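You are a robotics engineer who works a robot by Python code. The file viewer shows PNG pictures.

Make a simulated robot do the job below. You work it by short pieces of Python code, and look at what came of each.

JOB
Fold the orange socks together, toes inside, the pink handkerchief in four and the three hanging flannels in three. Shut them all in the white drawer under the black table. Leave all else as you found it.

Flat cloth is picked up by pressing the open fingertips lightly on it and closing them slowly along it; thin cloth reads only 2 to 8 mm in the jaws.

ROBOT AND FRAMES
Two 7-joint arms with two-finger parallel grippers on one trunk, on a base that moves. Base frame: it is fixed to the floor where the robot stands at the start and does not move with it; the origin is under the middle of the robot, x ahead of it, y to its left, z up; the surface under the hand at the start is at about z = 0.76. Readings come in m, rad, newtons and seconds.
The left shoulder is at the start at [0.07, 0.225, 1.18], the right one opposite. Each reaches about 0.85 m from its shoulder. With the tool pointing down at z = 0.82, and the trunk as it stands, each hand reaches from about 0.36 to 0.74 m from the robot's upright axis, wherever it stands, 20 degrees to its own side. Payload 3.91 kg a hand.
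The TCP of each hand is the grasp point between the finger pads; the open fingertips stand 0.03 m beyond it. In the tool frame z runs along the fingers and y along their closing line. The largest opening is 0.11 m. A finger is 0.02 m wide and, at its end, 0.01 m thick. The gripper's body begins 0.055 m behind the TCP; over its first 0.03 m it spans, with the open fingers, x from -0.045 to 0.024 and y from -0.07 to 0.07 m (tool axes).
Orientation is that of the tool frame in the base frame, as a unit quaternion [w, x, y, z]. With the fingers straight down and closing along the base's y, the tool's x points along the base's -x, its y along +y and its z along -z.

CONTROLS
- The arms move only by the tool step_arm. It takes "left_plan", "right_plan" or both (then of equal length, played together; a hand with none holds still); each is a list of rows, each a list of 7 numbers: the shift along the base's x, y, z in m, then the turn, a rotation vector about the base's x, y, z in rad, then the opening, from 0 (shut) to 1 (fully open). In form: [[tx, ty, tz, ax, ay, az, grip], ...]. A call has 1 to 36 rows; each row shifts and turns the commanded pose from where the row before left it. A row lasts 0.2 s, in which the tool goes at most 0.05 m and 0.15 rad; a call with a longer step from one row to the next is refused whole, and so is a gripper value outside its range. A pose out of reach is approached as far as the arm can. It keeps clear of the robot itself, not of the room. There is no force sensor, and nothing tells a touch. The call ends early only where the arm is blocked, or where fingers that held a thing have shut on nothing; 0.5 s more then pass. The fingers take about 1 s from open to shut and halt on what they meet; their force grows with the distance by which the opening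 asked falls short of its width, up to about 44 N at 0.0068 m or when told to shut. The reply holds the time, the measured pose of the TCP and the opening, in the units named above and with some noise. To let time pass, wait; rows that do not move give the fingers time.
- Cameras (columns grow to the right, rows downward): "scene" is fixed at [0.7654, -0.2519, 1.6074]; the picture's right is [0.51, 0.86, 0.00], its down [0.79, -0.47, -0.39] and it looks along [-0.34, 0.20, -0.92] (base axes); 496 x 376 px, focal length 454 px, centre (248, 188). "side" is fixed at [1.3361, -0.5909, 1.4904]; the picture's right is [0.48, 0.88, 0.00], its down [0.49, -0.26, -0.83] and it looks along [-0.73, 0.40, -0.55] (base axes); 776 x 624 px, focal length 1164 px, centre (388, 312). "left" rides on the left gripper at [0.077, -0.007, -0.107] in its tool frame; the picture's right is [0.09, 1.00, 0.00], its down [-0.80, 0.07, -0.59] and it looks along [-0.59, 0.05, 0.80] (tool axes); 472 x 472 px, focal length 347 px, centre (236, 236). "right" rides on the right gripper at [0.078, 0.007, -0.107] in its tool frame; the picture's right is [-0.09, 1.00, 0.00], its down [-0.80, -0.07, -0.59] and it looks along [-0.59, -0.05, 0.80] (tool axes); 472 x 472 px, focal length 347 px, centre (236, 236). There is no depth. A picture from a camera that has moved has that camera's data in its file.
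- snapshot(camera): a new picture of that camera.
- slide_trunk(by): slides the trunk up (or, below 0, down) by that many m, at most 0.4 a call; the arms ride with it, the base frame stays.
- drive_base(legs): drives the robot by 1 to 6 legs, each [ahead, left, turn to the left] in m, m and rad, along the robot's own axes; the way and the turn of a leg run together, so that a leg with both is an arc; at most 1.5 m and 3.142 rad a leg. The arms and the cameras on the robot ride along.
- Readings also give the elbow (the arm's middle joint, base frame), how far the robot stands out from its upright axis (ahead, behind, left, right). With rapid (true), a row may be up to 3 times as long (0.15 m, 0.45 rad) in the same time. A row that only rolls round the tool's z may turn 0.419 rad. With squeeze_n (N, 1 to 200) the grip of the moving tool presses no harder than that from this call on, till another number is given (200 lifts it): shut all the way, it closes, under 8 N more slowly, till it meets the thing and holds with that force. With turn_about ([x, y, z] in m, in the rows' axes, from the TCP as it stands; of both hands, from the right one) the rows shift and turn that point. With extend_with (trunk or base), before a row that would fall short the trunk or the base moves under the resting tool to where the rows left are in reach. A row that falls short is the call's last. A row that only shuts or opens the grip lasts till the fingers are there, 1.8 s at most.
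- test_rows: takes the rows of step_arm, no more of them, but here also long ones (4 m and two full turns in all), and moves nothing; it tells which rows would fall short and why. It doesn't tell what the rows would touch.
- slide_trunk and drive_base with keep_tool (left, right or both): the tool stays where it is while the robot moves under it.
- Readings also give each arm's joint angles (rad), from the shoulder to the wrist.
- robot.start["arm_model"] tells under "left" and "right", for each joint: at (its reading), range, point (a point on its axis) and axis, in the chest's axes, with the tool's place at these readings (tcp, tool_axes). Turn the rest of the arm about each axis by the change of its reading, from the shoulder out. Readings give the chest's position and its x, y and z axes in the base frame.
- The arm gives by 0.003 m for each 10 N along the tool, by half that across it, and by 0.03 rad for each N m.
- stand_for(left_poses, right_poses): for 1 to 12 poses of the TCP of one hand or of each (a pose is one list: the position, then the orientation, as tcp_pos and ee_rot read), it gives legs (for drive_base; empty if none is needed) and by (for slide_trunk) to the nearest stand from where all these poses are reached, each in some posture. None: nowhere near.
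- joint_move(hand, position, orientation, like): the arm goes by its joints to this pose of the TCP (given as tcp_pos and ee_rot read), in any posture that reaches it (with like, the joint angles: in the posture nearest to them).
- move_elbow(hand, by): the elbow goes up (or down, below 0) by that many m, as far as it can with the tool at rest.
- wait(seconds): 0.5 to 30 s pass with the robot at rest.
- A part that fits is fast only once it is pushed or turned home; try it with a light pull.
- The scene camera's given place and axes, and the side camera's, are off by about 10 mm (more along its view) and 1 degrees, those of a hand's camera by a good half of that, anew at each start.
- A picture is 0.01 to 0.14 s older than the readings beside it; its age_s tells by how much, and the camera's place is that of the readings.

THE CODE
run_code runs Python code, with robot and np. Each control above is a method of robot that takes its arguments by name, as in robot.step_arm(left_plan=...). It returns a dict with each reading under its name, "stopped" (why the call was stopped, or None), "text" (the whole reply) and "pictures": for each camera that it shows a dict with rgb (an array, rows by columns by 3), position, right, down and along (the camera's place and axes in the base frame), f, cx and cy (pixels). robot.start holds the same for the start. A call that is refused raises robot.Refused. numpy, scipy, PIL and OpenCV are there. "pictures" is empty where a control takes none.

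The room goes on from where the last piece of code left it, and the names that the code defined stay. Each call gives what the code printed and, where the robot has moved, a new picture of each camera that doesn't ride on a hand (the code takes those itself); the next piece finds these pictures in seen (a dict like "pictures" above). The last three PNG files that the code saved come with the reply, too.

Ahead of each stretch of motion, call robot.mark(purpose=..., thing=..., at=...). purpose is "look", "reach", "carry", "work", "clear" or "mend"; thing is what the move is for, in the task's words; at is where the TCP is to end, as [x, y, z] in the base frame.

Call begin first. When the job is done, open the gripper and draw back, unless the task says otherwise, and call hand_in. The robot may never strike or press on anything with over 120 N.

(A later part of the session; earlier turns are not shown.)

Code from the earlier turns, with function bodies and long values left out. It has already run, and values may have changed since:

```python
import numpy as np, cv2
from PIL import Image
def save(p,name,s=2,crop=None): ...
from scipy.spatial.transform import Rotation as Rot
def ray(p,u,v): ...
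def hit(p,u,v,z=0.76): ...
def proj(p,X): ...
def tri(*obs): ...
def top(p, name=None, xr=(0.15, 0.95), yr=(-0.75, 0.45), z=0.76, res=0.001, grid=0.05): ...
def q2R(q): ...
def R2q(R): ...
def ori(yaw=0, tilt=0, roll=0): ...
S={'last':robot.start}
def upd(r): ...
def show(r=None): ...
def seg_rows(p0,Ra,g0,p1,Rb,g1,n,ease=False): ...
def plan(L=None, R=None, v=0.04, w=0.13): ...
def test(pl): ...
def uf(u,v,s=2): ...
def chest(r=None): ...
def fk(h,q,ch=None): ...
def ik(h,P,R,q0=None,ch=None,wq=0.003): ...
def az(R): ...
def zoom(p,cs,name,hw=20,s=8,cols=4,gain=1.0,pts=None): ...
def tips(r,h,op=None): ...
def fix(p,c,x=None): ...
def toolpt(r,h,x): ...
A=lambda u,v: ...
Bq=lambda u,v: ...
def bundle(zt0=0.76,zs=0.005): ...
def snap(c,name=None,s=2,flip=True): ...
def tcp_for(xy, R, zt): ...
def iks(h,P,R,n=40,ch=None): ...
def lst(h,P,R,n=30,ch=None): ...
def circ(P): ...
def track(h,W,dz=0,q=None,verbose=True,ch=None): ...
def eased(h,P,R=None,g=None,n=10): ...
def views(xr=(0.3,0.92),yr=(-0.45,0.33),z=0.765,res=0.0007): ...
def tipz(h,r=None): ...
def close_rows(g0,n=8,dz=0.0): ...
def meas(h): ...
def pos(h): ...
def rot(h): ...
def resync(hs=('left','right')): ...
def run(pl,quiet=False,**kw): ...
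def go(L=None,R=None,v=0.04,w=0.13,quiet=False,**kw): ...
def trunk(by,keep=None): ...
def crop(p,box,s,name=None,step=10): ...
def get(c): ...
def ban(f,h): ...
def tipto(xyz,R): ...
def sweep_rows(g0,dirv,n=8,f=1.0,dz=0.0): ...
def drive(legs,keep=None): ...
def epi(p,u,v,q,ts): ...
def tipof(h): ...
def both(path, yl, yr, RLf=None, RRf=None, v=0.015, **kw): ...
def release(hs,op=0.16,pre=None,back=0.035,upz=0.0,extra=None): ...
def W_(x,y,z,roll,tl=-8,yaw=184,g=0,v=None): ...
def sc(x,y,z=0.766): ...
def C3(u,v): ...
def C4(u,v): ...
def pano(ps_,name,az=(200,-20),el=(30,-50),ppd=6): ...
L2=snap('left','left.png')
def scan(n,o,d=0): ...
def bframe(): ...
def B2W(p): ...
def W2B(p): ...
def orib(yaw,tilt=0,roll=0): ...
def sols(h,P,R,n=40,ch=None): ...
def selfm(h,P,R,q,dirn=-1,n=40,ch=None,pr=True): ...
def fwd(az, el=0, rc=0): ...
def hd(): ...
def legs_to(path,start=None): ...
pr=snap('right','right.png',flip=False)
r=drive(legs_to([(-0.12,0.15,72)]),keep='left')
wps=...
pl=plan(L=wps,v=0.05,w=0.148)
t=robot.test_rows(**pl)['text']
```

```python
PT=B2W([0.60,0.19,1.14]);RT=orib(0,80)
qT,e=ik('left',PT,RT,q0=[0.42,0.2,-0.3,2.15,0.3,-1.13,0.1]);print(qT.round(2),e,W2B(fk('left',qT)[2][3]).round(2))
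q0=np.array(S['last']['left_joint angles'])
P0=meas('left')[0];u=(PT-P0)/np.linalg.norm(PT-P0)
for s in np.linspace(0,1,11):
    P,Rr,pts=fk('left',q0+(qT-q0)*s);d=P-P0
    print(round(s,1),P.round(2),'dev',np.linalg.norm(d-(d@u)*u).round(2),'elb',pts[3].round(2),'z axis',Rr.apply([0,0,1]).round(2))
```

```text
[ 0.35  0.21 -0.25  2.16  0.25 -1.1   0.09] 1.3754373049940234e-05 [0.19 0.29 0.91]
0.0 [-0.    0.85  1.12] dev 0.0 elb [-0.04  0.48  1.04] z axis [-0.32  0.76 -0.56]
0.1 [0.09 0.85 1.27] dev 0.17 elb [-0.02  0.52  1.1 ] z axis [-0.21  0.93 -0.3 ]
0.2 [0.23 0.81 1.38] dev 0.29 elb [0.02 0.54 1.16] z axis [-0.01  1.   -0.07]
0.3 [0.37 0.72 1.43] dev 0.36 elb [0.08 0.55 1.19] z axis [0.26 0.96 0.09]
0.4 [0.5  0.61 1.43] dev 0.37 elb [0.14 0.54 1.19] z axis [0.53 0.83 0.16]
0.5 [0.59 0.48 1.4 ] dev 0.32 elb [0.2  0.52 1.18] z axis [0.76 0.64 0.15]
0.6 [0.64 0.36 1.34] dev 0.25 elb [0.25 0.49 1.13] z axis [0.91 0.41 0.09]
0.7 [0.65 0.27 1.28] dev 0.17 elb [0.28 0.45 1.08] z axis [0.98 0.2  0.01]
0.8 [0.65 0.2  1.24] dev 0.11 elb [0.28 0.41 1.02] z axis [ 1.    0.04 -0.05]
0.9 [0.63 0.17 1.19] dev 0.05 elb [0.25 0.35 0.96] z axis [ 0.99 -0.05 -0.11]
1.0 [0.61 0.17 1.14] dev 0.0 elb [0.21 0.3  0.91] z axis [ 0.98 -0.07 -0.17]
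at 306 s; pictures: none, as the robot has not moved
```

```python
def quat(R):
    x,y,z,w=R.as_quat();return [float(w),float(x),float(y),float(z)]
robot.mark(purpose='look',thing='three hanging flannels',at=[float(x) for x in PT])
try:
    r=upd(robot.joint_move(hand='left',position=[float(x) for x in PT],orientation=quat(RT),like=[float(x) for x in qT]));resync();show()
    print(r['stopped'],r['stands out'])
except robot.Refused as e: print('refused',e)
selfm('right',*meas('right'),S['last']['right_joint angles']);
```

```text
left [0.6126 0.1708 1.1412] yaw/tilt/roll [-5.7 79.8  1.6] open 0.1098 J [ 1.46  1.12 -1.35  2.18 -0.51 -1.02  1.91] elb [0.252, 0.494, 1.168]
right [ 0.6067 -0.2017  1.0803] yaw/tilt/roll [ 85.6 -68.1 -89.9] open 0.1098 J [ 2.07  0.78 -2.56  2.05  0.62 -1.11 -1.09] elb [0.239, -0.423, 1.272]
base [0.0011, 0.0253, -0.072] chest z 1.1807 t 309.8 stopped None
None [0.65, 0.26, 0.56, 0.51]
    [ 2.    0.82 -2.49  2.03  0.62 -1.08 -1.15] [ 0.27 -0.44  1.26]
    [ 1.68  0.95 -2.13  2.03  0.69 -1.01 -1.46] [ 0.25 -0.46  1.19]
    [ 1.31  1.   -1.73  2.03  0.7  -0.94 -1.69] [ 0.24 -0.47  1.13]
    [ 0.94  0.96 -1.31  2.03  0.67 -0.87 -1.89] [ 0.22 -0.46  1.08]
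    [ 0.6   0.83 -0.91  2.03  0.6  -0.8  -2.12] [ 0.2  -0.43  1.01]
    [ 0.34  0.56 -0.56  2.04  0.48 -0.72 -2.39] [ 0.17 -0.38  0.94]
    [ 0.18  0.2  -0.29  2.05  0.31 -0.64 -2.7 ] [ 0.14 -0.28  0.89]
    [ 0.13 -0.12 -0.1   2.05  0.15 -0.61 -2.95] [ 0.13 -0.19  0.89]
at 310 s; pictures: scene, side
```

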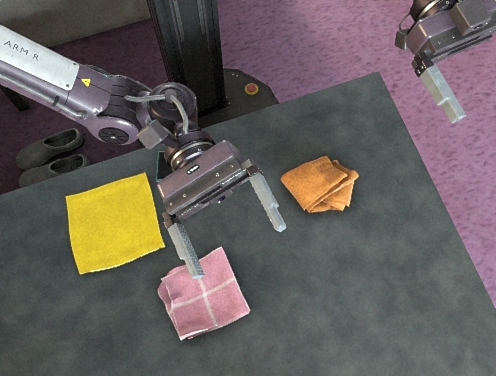

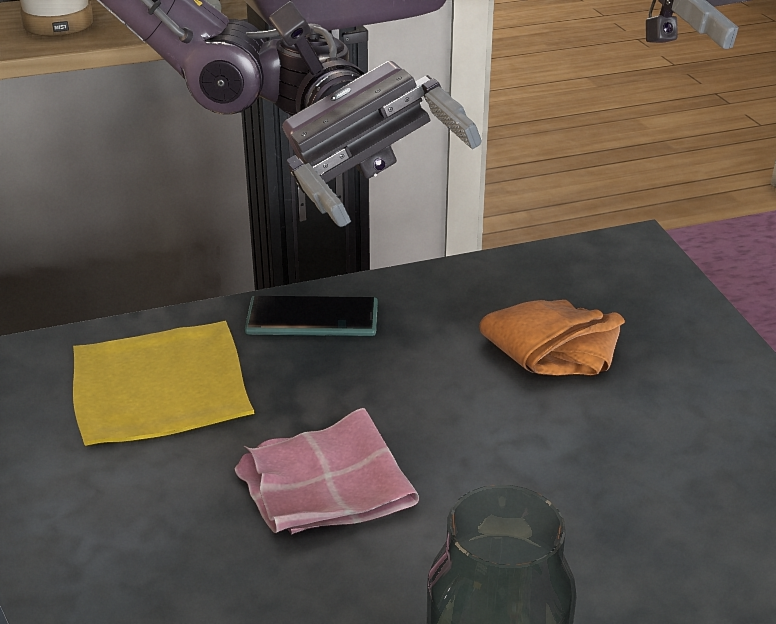

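```python
r=upd(robot.move_elbow(hand='left',by=-0.26));r=upd(robot.move_elbow(hand='right',by=-0.385));resync();show();print(r['stands out'])
for h in('left','right'): print(h,W2B(meas(h)[0]).round(3),W2B(S['last'][h+'_elbow']).round(3))
```

```text
left [0.6127 0.1711 1.1413] yaw/tilt/roll [-4.9 79.9  0.7] open 0.1098 J [ 0.35  0.24 -0.24  2.19  0.22 -1.11  0.13] elb [0.2081, 0.302, 0.912]
right [ 0.6064 -0.2022  1.0801] yaw/tilt/roll [ 86.1 -68.1 -89.5] open 0.1098 J [ 0.36  0.6  -0.6   2.06  0.51 -0.74 -2.37] elb [0.145, -0.372, 0.948]
base [0.0011, 0.0253, -0.072] chest z 1.1804 t 315.5 stopped None
[0.65, 0.26, 0.36, 0.46]
left [0.6   0.189 1.141] [0.187 0.291 0.912]
right [ 0.62  -0.183  1.08 ] [ 0.172 -0.386  0.948]
at 315 s; pictures: scene, side
```

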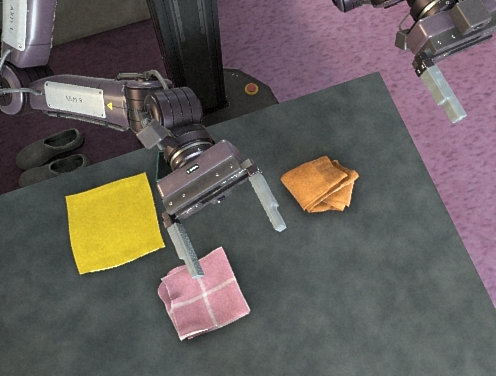

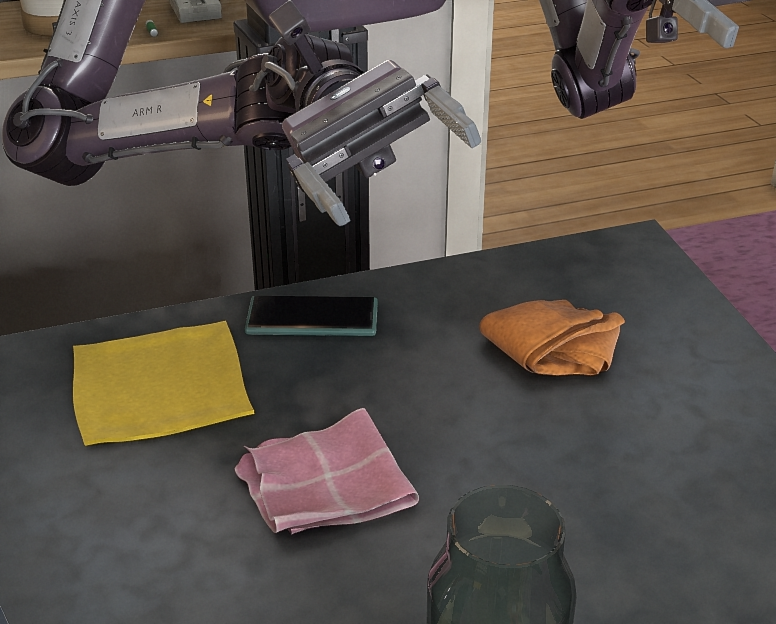

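```python
r=upd(robot.move_elbow(hand='right',by=-0.06));resync();print(r['stands out'],r['right_joint angles'])
def sim_legs(legs,start=None,n=8):
    x,y,a=start if start is not None else S['last']['robot x, y, heading'];out=[]
    for v0,v1,w in legs:
        for i in range(n*10):
            am=a+w/(n*10)/2;x+=(v0*np.cos(am)-v1*np.sin(am))/(n*10);y+=(v0*np.sin(am)+v1*np.cos(am))/(n*10);a+=w/(n*10)
            if i%10==9: out.append((x,y,a))
    return np.array(out)
BODY=np.array([[0.66,0.26],[0.66,-0.26],[0.18,0.37],[0.18,-0.37]])
def body_pts(p,B=BODY):
    c,s=np.cos(p[2]),np.sin(p[2]);return p[:2]+B@np.array([[c,s],[-s,c]])
nn=np.array([0.165,0.986]);mm=np.array([0.986,-0.165])
lg=legs_to([(-0.03,0.42,85),(0.12,0.88,150),(0.17,1.03,170.5)]);print(np.round(lg,2))
for p in sim_legs(lg,n=4):
    b=body_pts(p);print(p.round(2),'corner',np.hypot(p[0]-0.345,p[1]-0.318).round(2),'max n',(b@nn).max().round(2),'min m',(b@mm).min().round(2))
print('mirror n=1.539, wall m=',mm@[-0.72,0.74])
```

```text
[0.65, 0.26, 0.36, 0.33] [0.169, 0.164, -0.269, 2.066, 0.305, -0.644, -2.738]
[[ 0.26  0.36  1.56]
 [ 0.36 -0.36  1.13]
 [ 0.   -0.16  0.36]]
[0.05 0.12 0.32] corner 0.35 max n 0.66 min m 0.02
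[0.07 0.23 0.71] corner 0.29 max n 0.91 min m -0.14
[0.04 0.33 1.09] corner 0.31 max n 1.04 min m -0.32
[-0.03  0.42  1.48] corner 0.39 max n 1.09 min m -0.48
[0.06 0.51 1.77] corner 0.35 max n 1.23 min m -0.51
[0.11 0.63 2.05] corner 0.39 max n 1.32 min m -0.6
[0.13 0.75 2.33] corner 0.48 max n 1.37 min m -0.68
[0.12 0.88 2.62] corner 0.61 max n 1.36 min m -0.74
[0.14 0.92 2.71] corner 0.63 max n 1.35 min m -0.72
[0.15 0.95 2.8 ] corner 0.66 max n 1.36 min m -0.7
[0.16 0.99 2.89] corner 0.7 max n 1.39 min m -0.68
[0.17 1.03 2.98] corner 0.73 max n 1.41 min m -0.66
mirror n=1.539, wall m= -0.83202
at 317 s; pictures: scene, side
```

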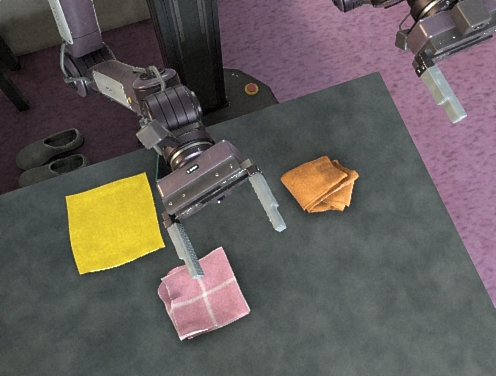

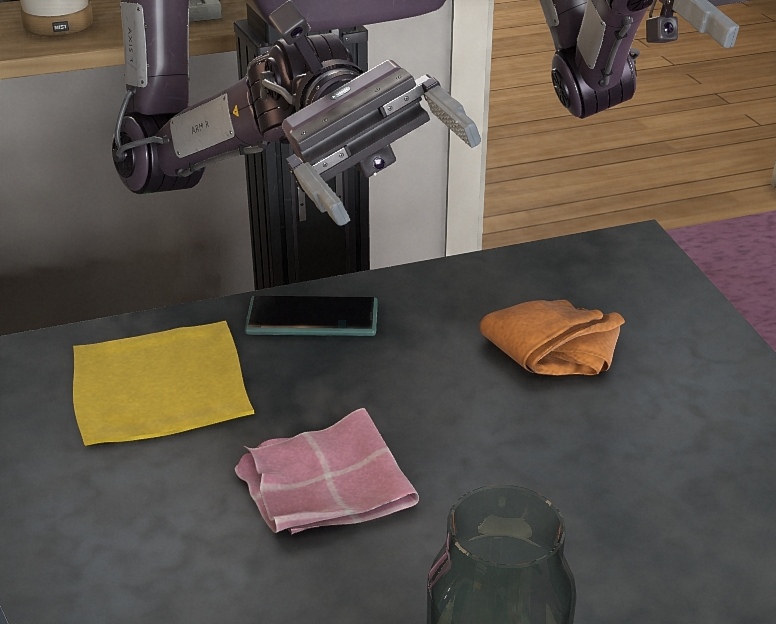

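```python
lg=legs_to([(-0.12,0.42,92)])
for p in sim_legs(lg,n=5):
    b=body_pts(p);print(p.round(2),'edge',(mm@[0.345,0.318]-mm@p[:2]).round(2),'max n',(b@nn).max().round(2),'min m',(b@mm).min().round(2))
robot.mark(purpose='look',thing='three hanging flannels',at=[-0.33,1.01,1.14])
r=drive(lg)
LA=snap('left','left.png');RB=snap('right','right.png',flip=False)
```

```text
[0.03 0.11 0.26] edge 0.27 max n 0.63 min m 0.03
[0.04 0.2  0.6 ] edge 0.28 max n 0.85 min m -0.12
[0.01 0.29 0.93] edge 0.32 max n 1.0 min m -0.29
[-0.04  0.37  1.27] edge 0.39 max n 1.04 min m -0.45
[-0.12  0.42  1.61] edge 0.48 max n 1.09 min m -0.59
left [-0.3257  1.0054  1.1412] yaw/tilt/roll [91.6 80.   0.3] open 0.1098 J [ 0.35  0.24 -0.24  2.19  0.22 -1.11  0.13] elb [-0.413, 0.589, 0.912]
right [0.0461 1.0386 1.0799] yaw/tilt/roll [-178.   -68.   -89.6] open 0.1098 J [ 0.17  0.17 -0.27  2.07  0.3  -0.64 -2.74] elb [0.15, 0.558, 0.891]
base [-0.1131, 0.4108, 1.604] chest z 1.1806 t 321.7 stopped None
stands out [0.65, 0.26, 0.36, 0.33]
at 322 s; pictures: scene, side, left.png, right.png
```

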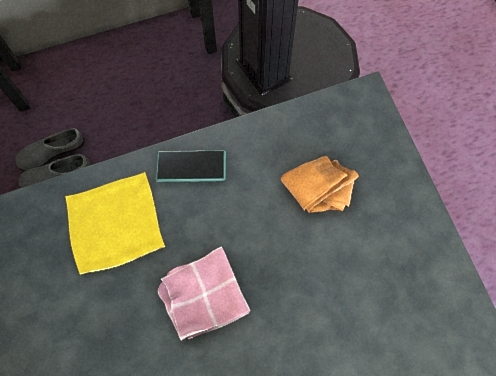

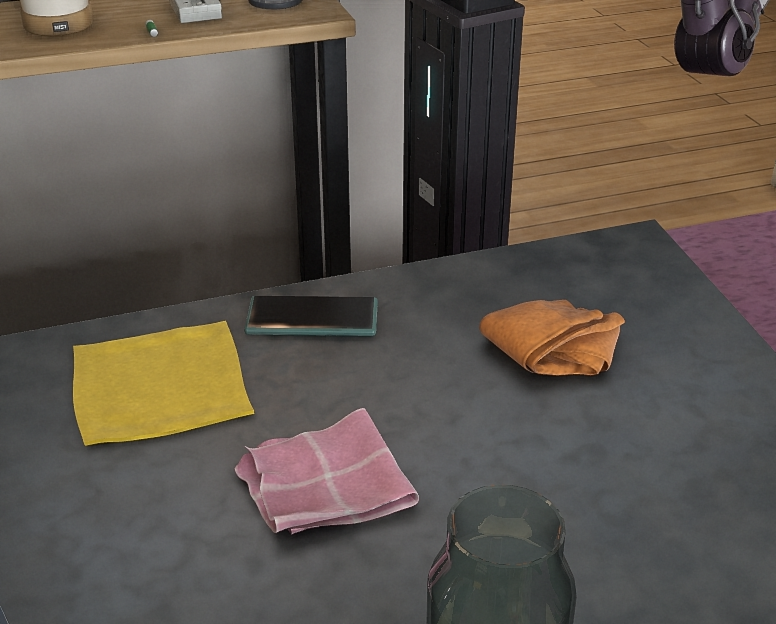

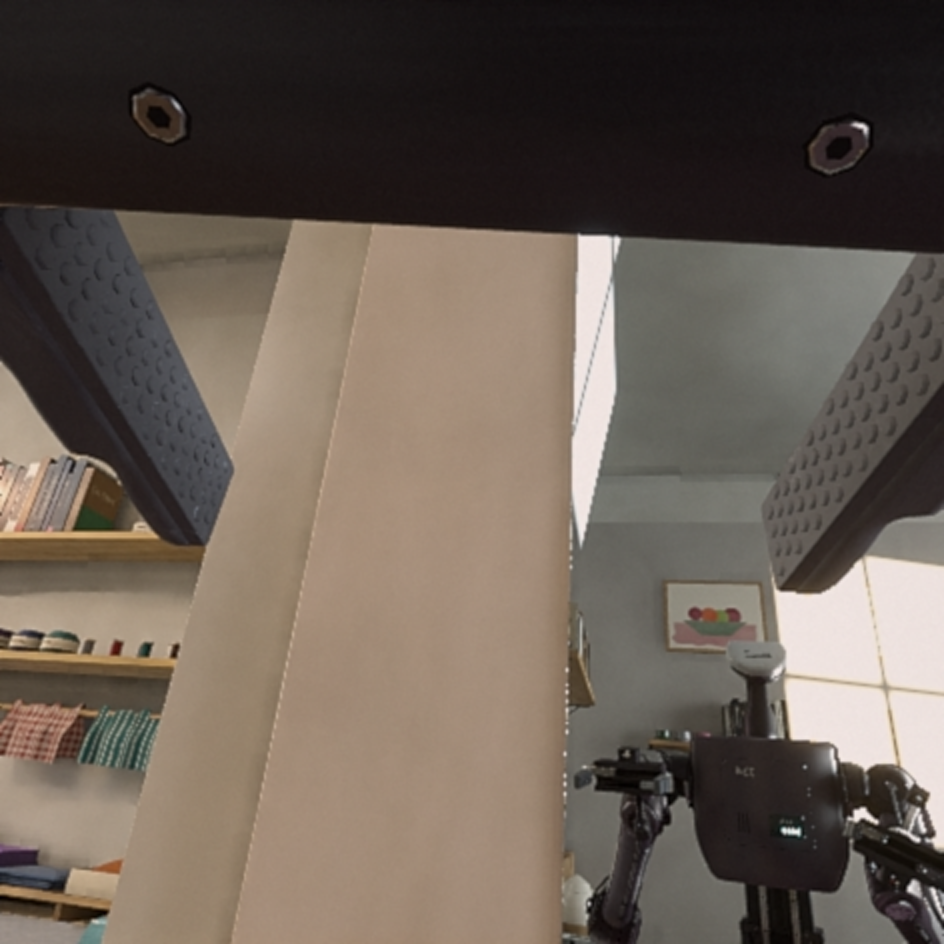

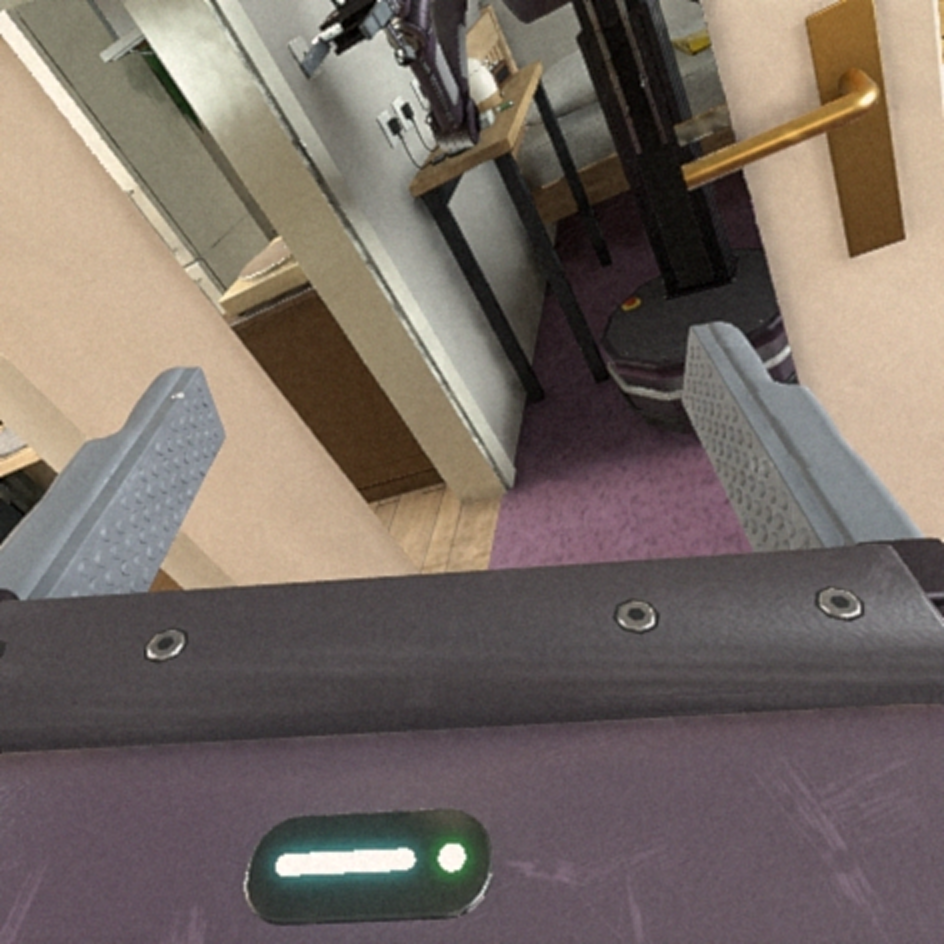

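```python
print('handle end',tri((L2,*uf(926,692)),(RB,688/2,178/2)))
print('virt jamb floor',hit(RB,514/2,488/2,0).round(3),hit(RB,463/2,503/2,0).round(3))
print('red cloth left top',tri((L2,*uf(285,449)),(LA,*uf(12,703))))
print('red cloth left bottom',tri((L2,*uf(282,483)),(LA,*uf(0,752))))
# real right jamb: vertical edge seen in two pictures
def vline(*obs):
    A=[];b=[]
    for p,u,v in obs:
        d=np.array(p['along'])*p['f']+np.array(p['right'])*(u-p['cx'])+np.array(p['down'])*(v-p['cy']);n_=np.array([-d[1],d[0]]);n_/=np.linalg.norm(n_);A.append(n_);b.append(n_@np.array(p['position'])[:2])
    return np.linalg.lstsq(np.array(A),np.array(b),rcond=None)[0]
for nm,a,b in [('jamb far edge',(295,600),(190,620)),('jamb/leaf',(340,600),(292,620)),('mirror left',(507,600),(568,620))]:
    q=vline((L2,*uf(*a)),(LA,*uf(*b)));print(nm,q.round(3),'n',(nn@q).round(3),'m',(mm@q).round(3))
```

```text
handle end (array([0.15405674, 1.44552239, 0.97112365]), [array([-1.8, -0.6]), array([-1.9,  0.5])])
virt jamb floor [-0.399  2.507  0.   ] [-0.566  2.528  0.   ]
red cloth left top (array([-1.66726549,  2.76331824,  1.24149903]), [array([-0.1, -0.7]), array([-0.2,  1.1])])
red cloth left bottom (array([-1.54898012,  2.62058267,  1.11670285]), [array([-0. , -0.5]), array([-0.2,  0.8])])
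jamb far edge [-0.703  1.677] n 1.538 m -0.969
jamb/leaf [-0.556  1.597] n 1.483 m -0.812
mirror left [-0.278  1.561] n 1.493 m -0.532
at 322 s; pictures: none, as the robot has not moved
```

```python
def MN(m,n): return m*mm+n*nn
lg=legs_to([(*MN(-0.17,1.04),170.5)]);print(np.round(lg,2))
B2=np.array([[0.66,0.26],[0.66,-0.26],[0.18,0.37],[0.18,-0.34]])
for p in sim_legs(lg,n=8):
    b=body_pts(p,B2);print(p.round(2),'m',(b@mm).round(2),'n',(b@nn).round(2))
```

```text
[[ 0.44 -0.55  1.37]]
[-0.05  0.47  1.78] m [-0.61 -0.12 -0.54  0.12] n [0.98 1.17 0.49 0.75]
[-0.    0.55  1.95] m [-0.65 -0.21 -0.5   0.11] n [0.97 1.24 0.5  0.87]
[0.04 0.63 2.12] m [-0.7  -0.3  -0.46  0.07] n [0.95 1.29 0.52 0.98]
[0.06 0.71 2.29] m [-0.73 -0.4  -0.43  0.02] n [0.93 1.33 0.54 1.09]
[0.07 0.8  2.46] m [-0.77 -0.51 -0.4  -0.05] n [0.9  1.35 0.57 1.18]
[0.06 0.89 2.63] m [-0.79 -0.62 -0.38 -0.14] n [0.86 1.35 0.6  1.27]
[0.04 0.97 2.8 ] m [-0.82 -0.73 -0.36 -0.24] n [0.82 1.33 0.63 1.33]
[0.   1.05 2.98] m [-0.83 -0.83 -0.35 -0.35] n [0.78 1.3  0.67 1.38]
at 322 s; pictures: none, as the robot has not moved
```

```python
robot.mark(purpose='look',thing='three hanging flannels',at=[-0.62,0.96,1.14])
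r=drive(lg)
LB=snap('left','left.png');RC=snap('right','right.png',flip=False)
pano([LB,RC],'t1.png',az=(215,125),el=(35,-50),ppd=11)
```

```text
left [-0.6076  0.9937  1.1411] yaw/tilt/roll [167.8  80.    0.8] open 0.1098 J [ 0.35  0.24 -0.24  2.19  0.22 -1.11  0.13] elb [-0.222, 0.812, 0.912]
right [-0.5536  1.3631  1.0798] yaw/tilt/roll [-101.2  -68.   -89.4] open 0.1098 J [ 0.17  0.17 -0.27  2.07  0.31 -0.64 -2.74] elb [-0.062, 1.352, 0.892]
base [0.0209, 1.0624, 2.941] chest z 1.1806 t 325.9 stopped None
stands out [0.65, 0.26, 0.36, 0.33]
at 326 s; pictures: scene, side, left.png, right.png, t1.png
```

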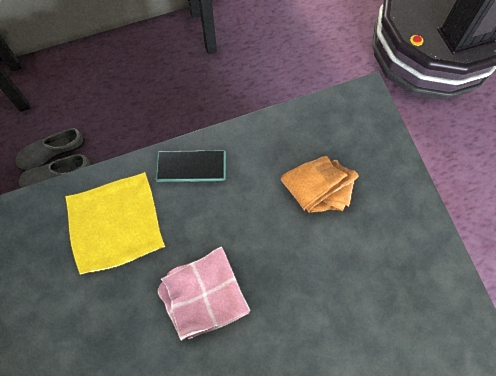

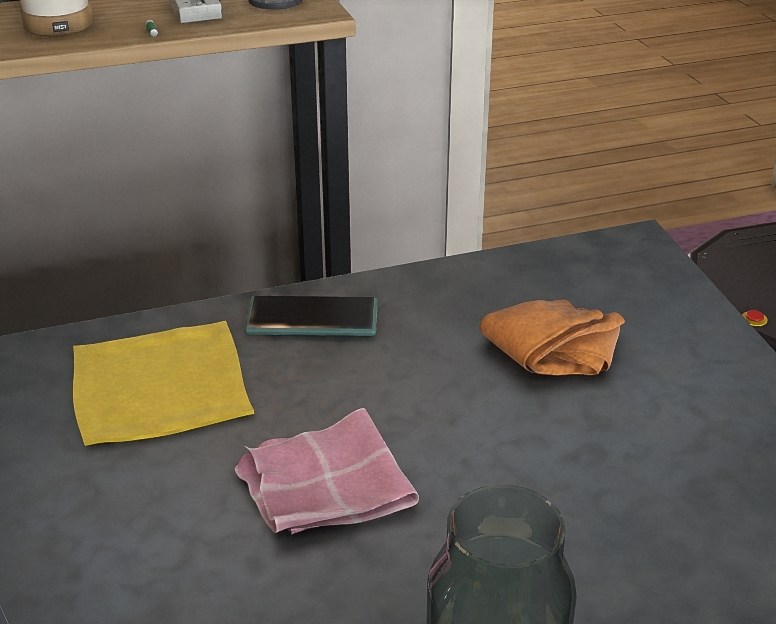

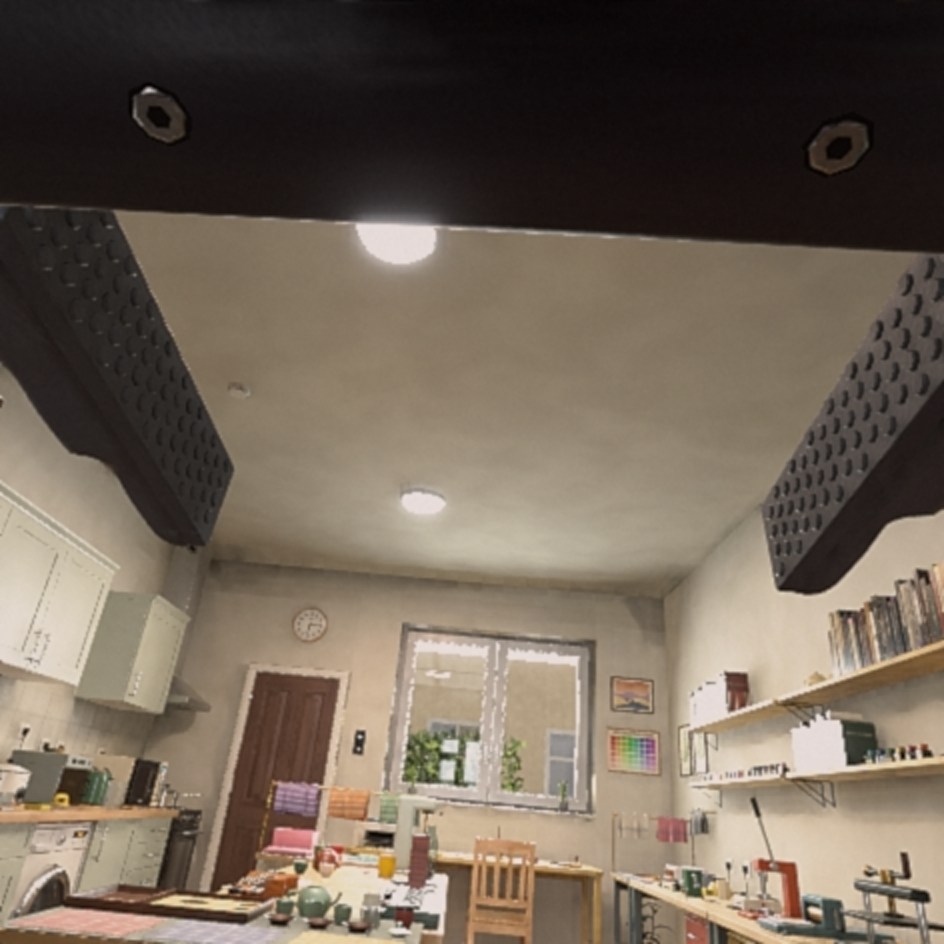

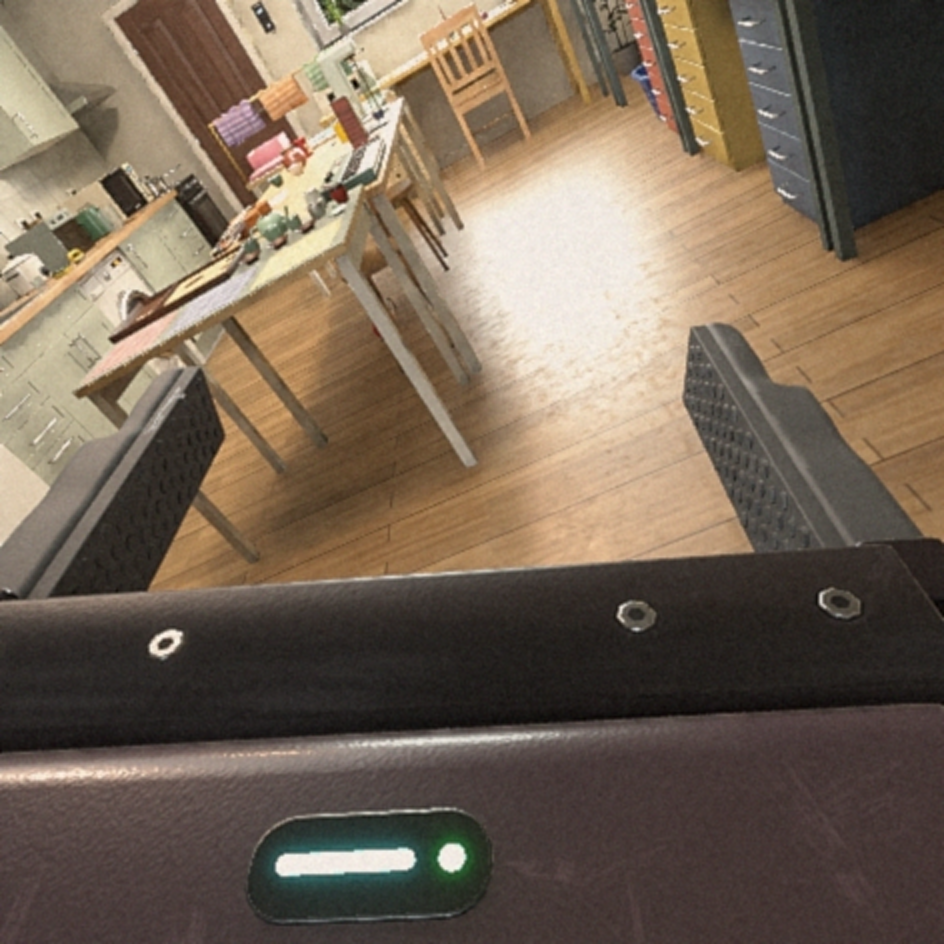

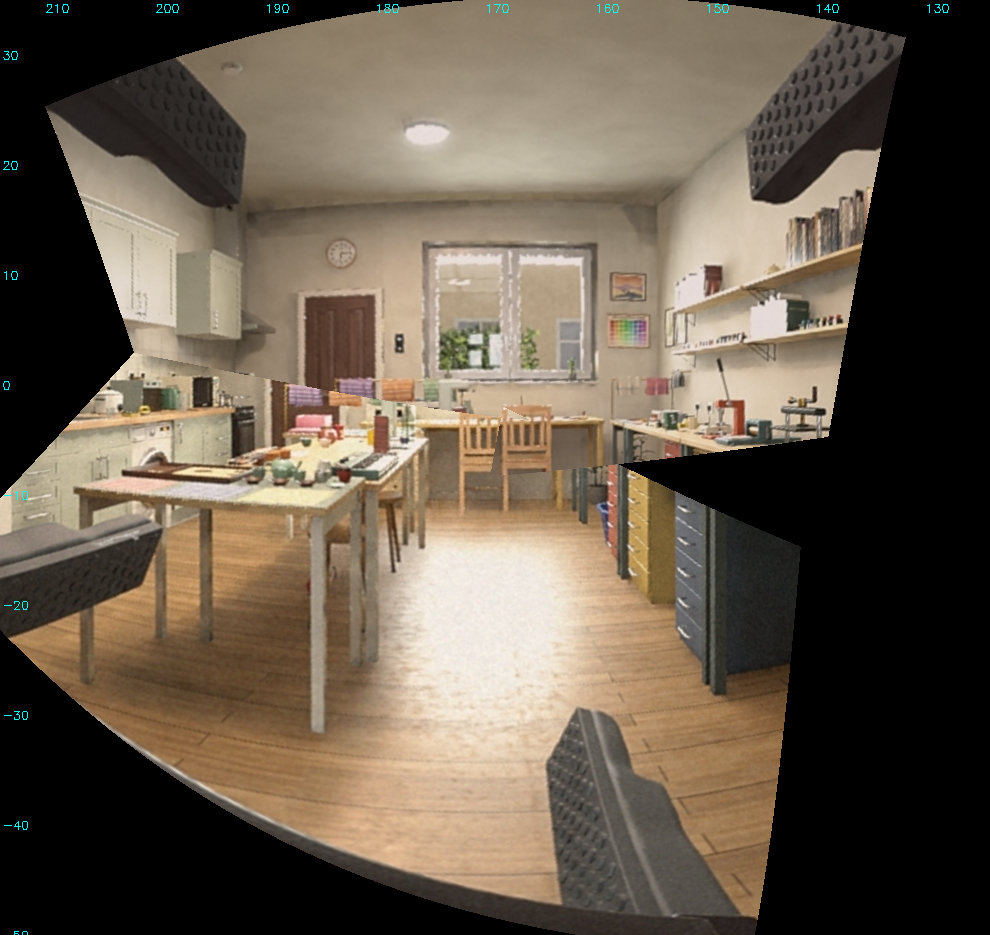

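```python
def avg(c,n=6):
    p=snap(c);acc=p['rgb'].astype(float)
    for i in range(n-1): acc+=snap(c)['rgb']
    p=dict(p);p['rgb']=(acc/n).round().astype(np.uint8);return p
LB=avg('left');RC=avg('right')
pano([LB],'t1.png',az=(190,168),el=(6,-10),ppd=45)
pano([RC],'t2.png',az=(195,172),el=(2,-14),ppd=45)
pano([LB],'t3.png',az=(163,148),el=(4,-8),ppd=50)
print(tri((LB,*uf(297,798)),(RC,240/2,122/2)),tri((LB,*uf(348,803)),(RC,283/2,97/2)))
```

```text
(array([-5.50710497,  0.74601064,  1.06670758]), [array([-0.1,  1.2]), array([0.8, 1. ])]) (array([-5.37956161,  1.06782745,  1.06300681]), [array([-0. ,  0.9]), array([0.6, 0.8])])
at 326 s; pictures: t1.png, t2.png, t3.png
```

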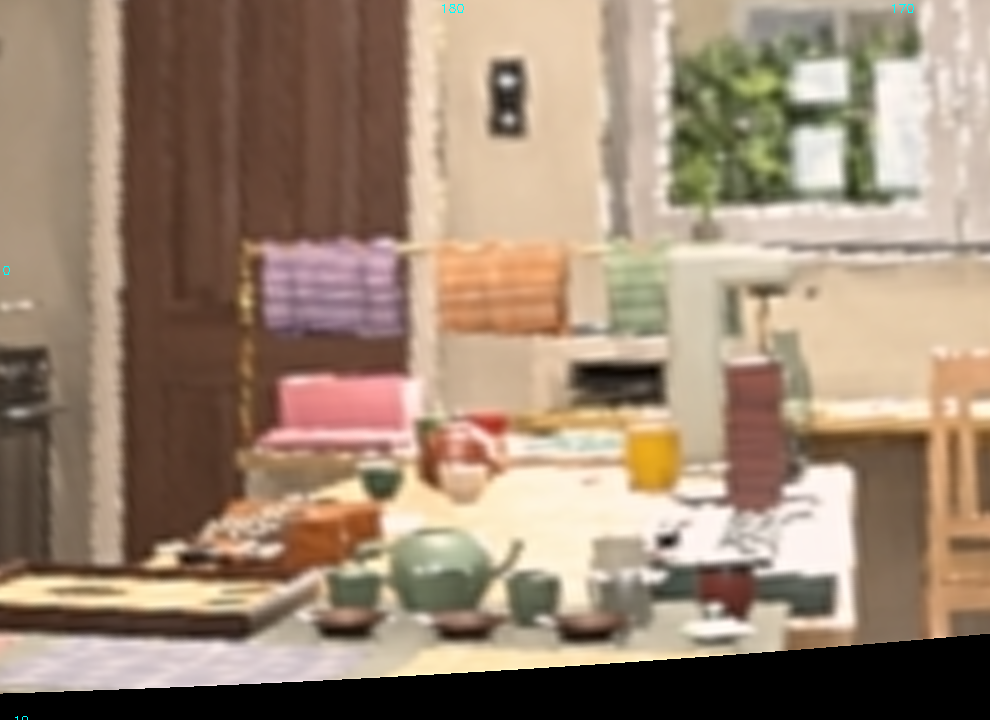

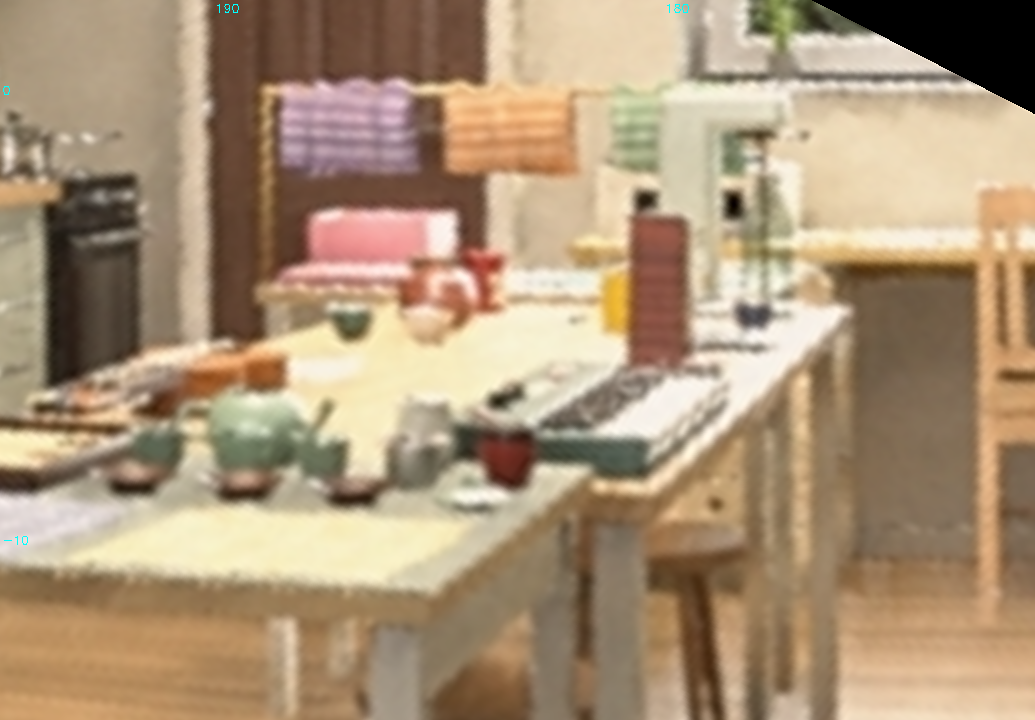

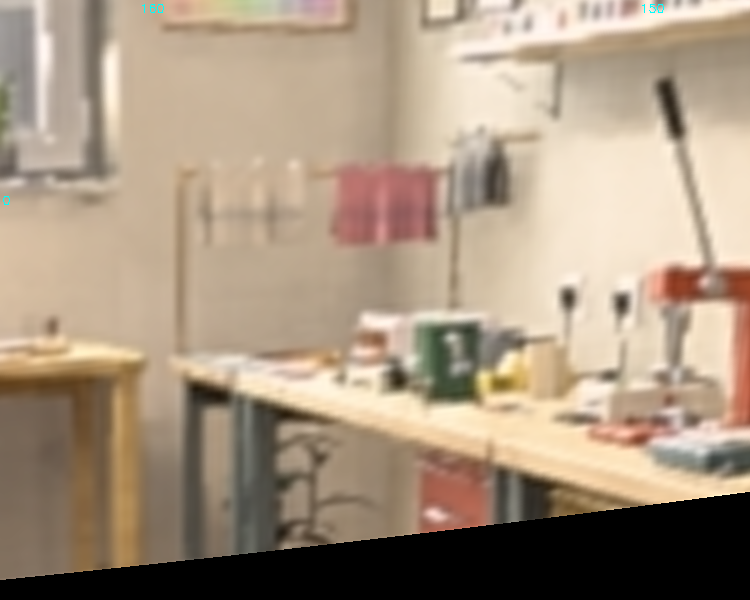

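```python
def toMN(p): return np.round([mm@p[:2],nn@p[:2],p[2]],3)
t=tri((L2,*uf(518,512)),(RB,196/2,122/2));print(t,toMN(t[0]),'real n',2*1.49-nn@t[0][:2])
t=tri((L2,*uf(521,426)),(RB,140/2,58/2));print(t,toMN(t[0]),'real n',2*1.49-nn@t[0][:2])
for nm,uv in [('leg1',(470,464)),('leg2',(254,558)),('leg3',(323,443)),('leg4',(465,382)),('far leg',(460,227)),('blue leg',(846,258)),('yellow',(738,168)),('chair',(480,166))]:
    print(nm,toMN(hit(RC,uv[0]/2,uv[1]/2,0)))
Image.fromarray((np.clip((RB['rgb'][0:160,0:400]/255.)**0.7,0,1)*255).astype(np.uint8)).resize((1600,640),Image.LANCZOS).save('t1.png')
```

```text
(array([-0.46051851,  2.13881167,  1.12612146]), [array([-7.9,  8.7]), array([-0.1, 16.8])]) [-0.807  2.033  1.126] real n 0.9471172498251819
(array([-0.87639588,  3.11192581,  1.37957151]), [array([-0.2, -0.9]), array([-1.2, -1. ])]) [-1.378  2.924  1.38 ] real n 0.05624647533998717
leg1 [-2.475  0.776  0.   ]
leg2 [-2.484 -0.068  0.   ]
leg3 [-3.082  0.12   0.   ]
leg4 [-3.028  0.777  0.   ]
far leg [-5.029  0.812  0.   ]
blue leg [-2.68   2.051  0.   ]
yellow [-3.77   2.112  0.   ]
chair [-6.293  1.018  0.   ]
at 326 s; pictures: t1.png
```

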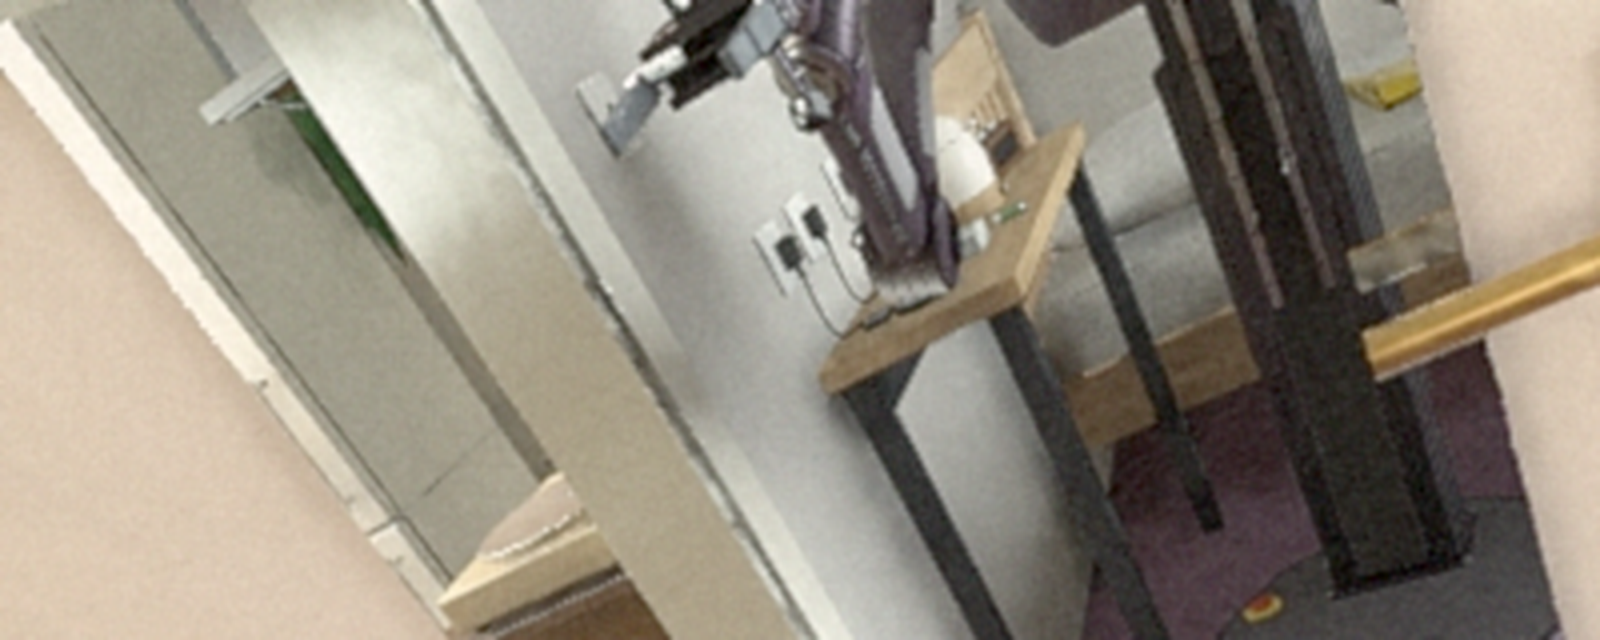

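```python
lg=legs_to([(*MN(-1.25,1.045),170.5),(*MN(-1.65,1.05),250)]);print(np.round(lg,2))
for p in sim_legs(lg,n=5):
    b=body_pts(p,B2);print((mm@p[:2]).round(2),(nn@p[:2]).round(2),'m',(b@mm).round(2),'n',(b@nn).round(2))
robot.mark(purpose='look',thing='three hanging flannels',at=[-1.48,0.68,1.14])
r=drive(lg)
LC=avg('left',3);RD=avg('right',3)
pano([LC,RD],'t1.png',az=(300,205),el=(35,-50),ppd=12)
```

```text
[[ 1.09  0.03  0.03]
 [ 0.33 -0.28  1.39]]
-0.37 1.05 m [-1.04 -1.03 -0.56 -0.54] n [0.81 1.33 0.69 1.4 ]
-0.59 1.05 m [-1.26 -1.25 -0.78 -0.77] n [0.81 1.33 0.69 1.4 ]
-0.81 1.05 m [-1.47 -1.47 -1.   -0.99] n [0.8  1.32 0.68 1.39]
-1.03 1.05 m [-1.69 -1.69 -1.21 -1.21] n [0.79 1.31 0.68 1.39]
-1.25 1.04 m [-1.91 -1.91 -1.43 -1.43] n [0.78 1.3  0.67 1.38]
-1.32 1.09 m [-1.89 -2.03 -1.39 -1.59] n [0.66 1.16 0.69 1.37]
-1.41 1.12 m [-1.83 -2.1  -1.36 -1.74] n [0.55 0.99 0.71 1.31]
-1.49 1.12 m [-1.74 -2.13 -1.34 -1.86] n [0.45 0.8  0.73 1.21]
-1.57 1.09 m [-1.64 -2.1  -1.32 -1.96] n [0.39 0.62 0.77 1.08]
-1.65 1.05 m [-1.51 -2.02 -1.32 -2.02] n [0.35 0.45 0.81 0.93]
left [-1.4422  0.6644  1.1412] yaw/tilt/roll [-108.6   79.9    0.4] open 0.1098 J [ 0.35  0.24 -0.24  2.19  0.22 -1.11  0.13] elb [-1.216, 1.025, 0.912]
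right [-1.8025  0.762   1.0798] yaw/tilt/roll [-18.  -68.  -89.4] open 0.1098 J [ 0.17  0.17 -0.27  2.07  0.3  -0.64 -2.74] elb [-1.733, 1.248, 0.892]
base [-1.4325, 1.2937, -1.889] chest z 1.1806 t 336.7 stopped None
stands out [0.65, 0.26, 0.36, 0.33]
at 337 s; pictures: scene, side, t1.png
```

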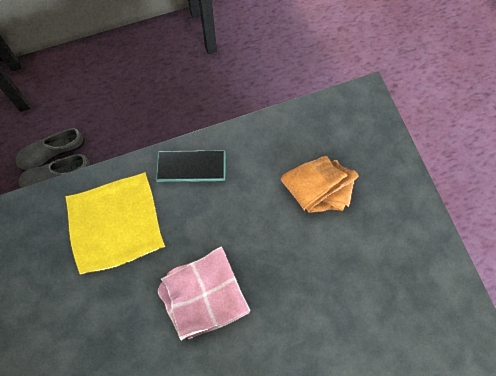

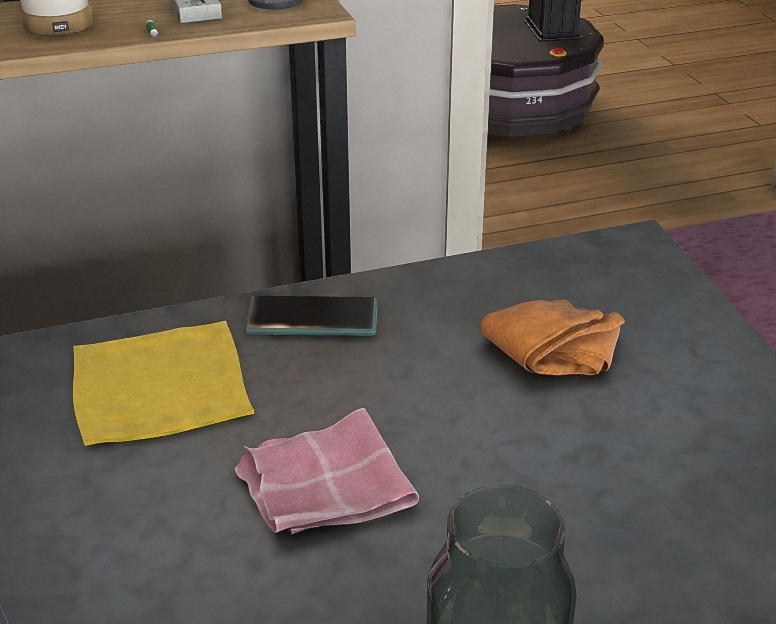

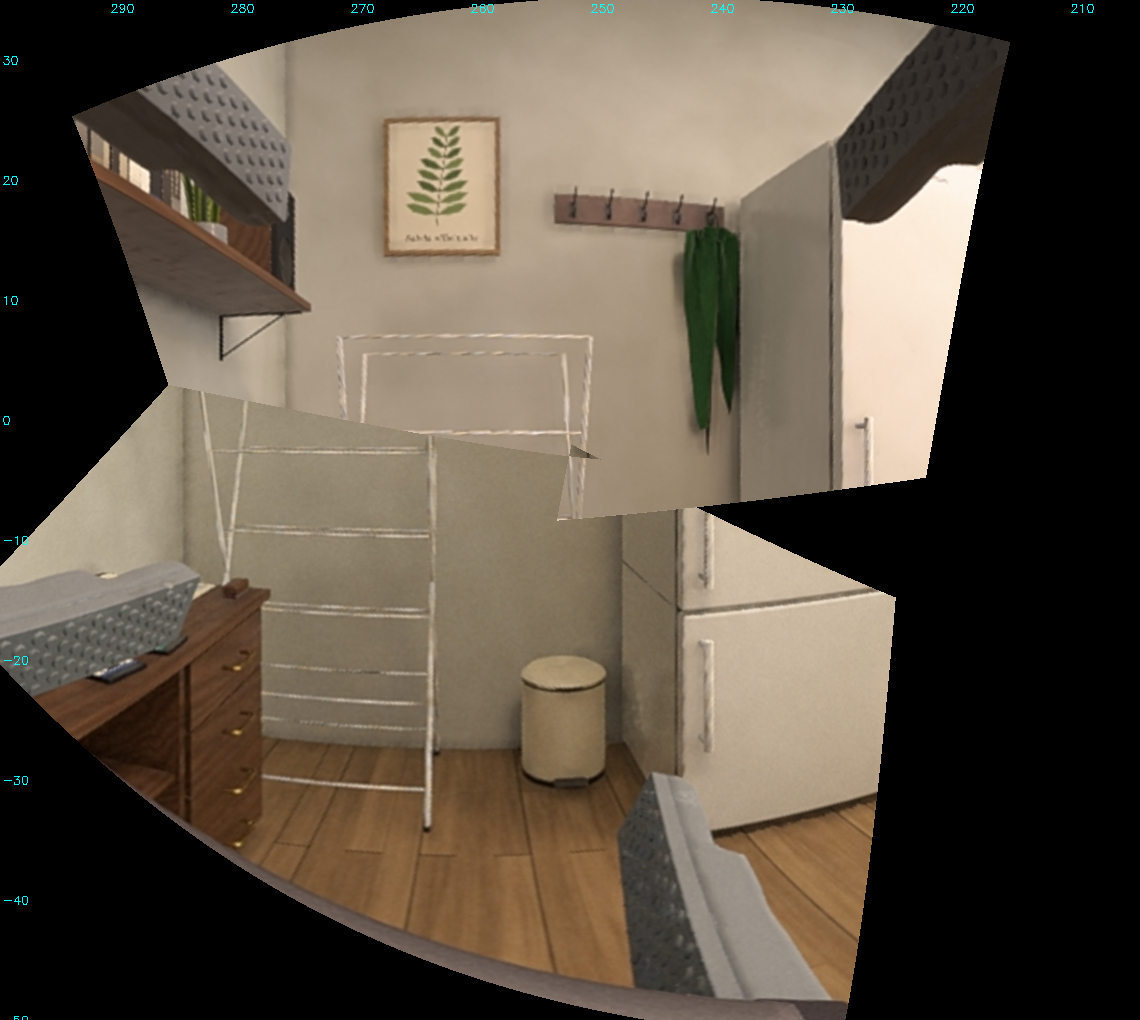

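```python
robot.mark(purpose='look',thing='white drawer and three hanging flannels',at=[-0.95,0.85,1.08])
r=drive(legs_to([(*MN(-1.62,1.06),-24)]))
LD=avg('left',3);RE=avg('right',4)
pano([LD,RE],'t1.png',az=(20,-70),el=(35,-50),ppd=12)
pano([RE],'t2.png',az=(0,-50),el=(2,-38),ppd=24)
```

```text
left [-0.7946  1.2708  1.1414] yaw/tilt/roll [-21.6  80.1   0.1] open 0.1098 J [ 0.35  0.24 -0.24  2.19  0.22 -1.11  0.13] elb [-1.142, 1.517, 0.912]
right [-0.9121  0.9166  1.0801] yaw/tilt/roll [ 68.6 -68.  -89.5] open 0.1098 J [ 0.17  0.16 -0.27  2.07  0.31 -0.64 -2.74] elb [-1.394, 1.013, 0.892]
base [-1.4214, 1.3172, -0.377] chest z 1.1806 t 340.9 stopped None
stands out [0.65, 0.26, 0.36, 0.33]
at 341 s; pictures: scene, side, t1.png, t2.png
```

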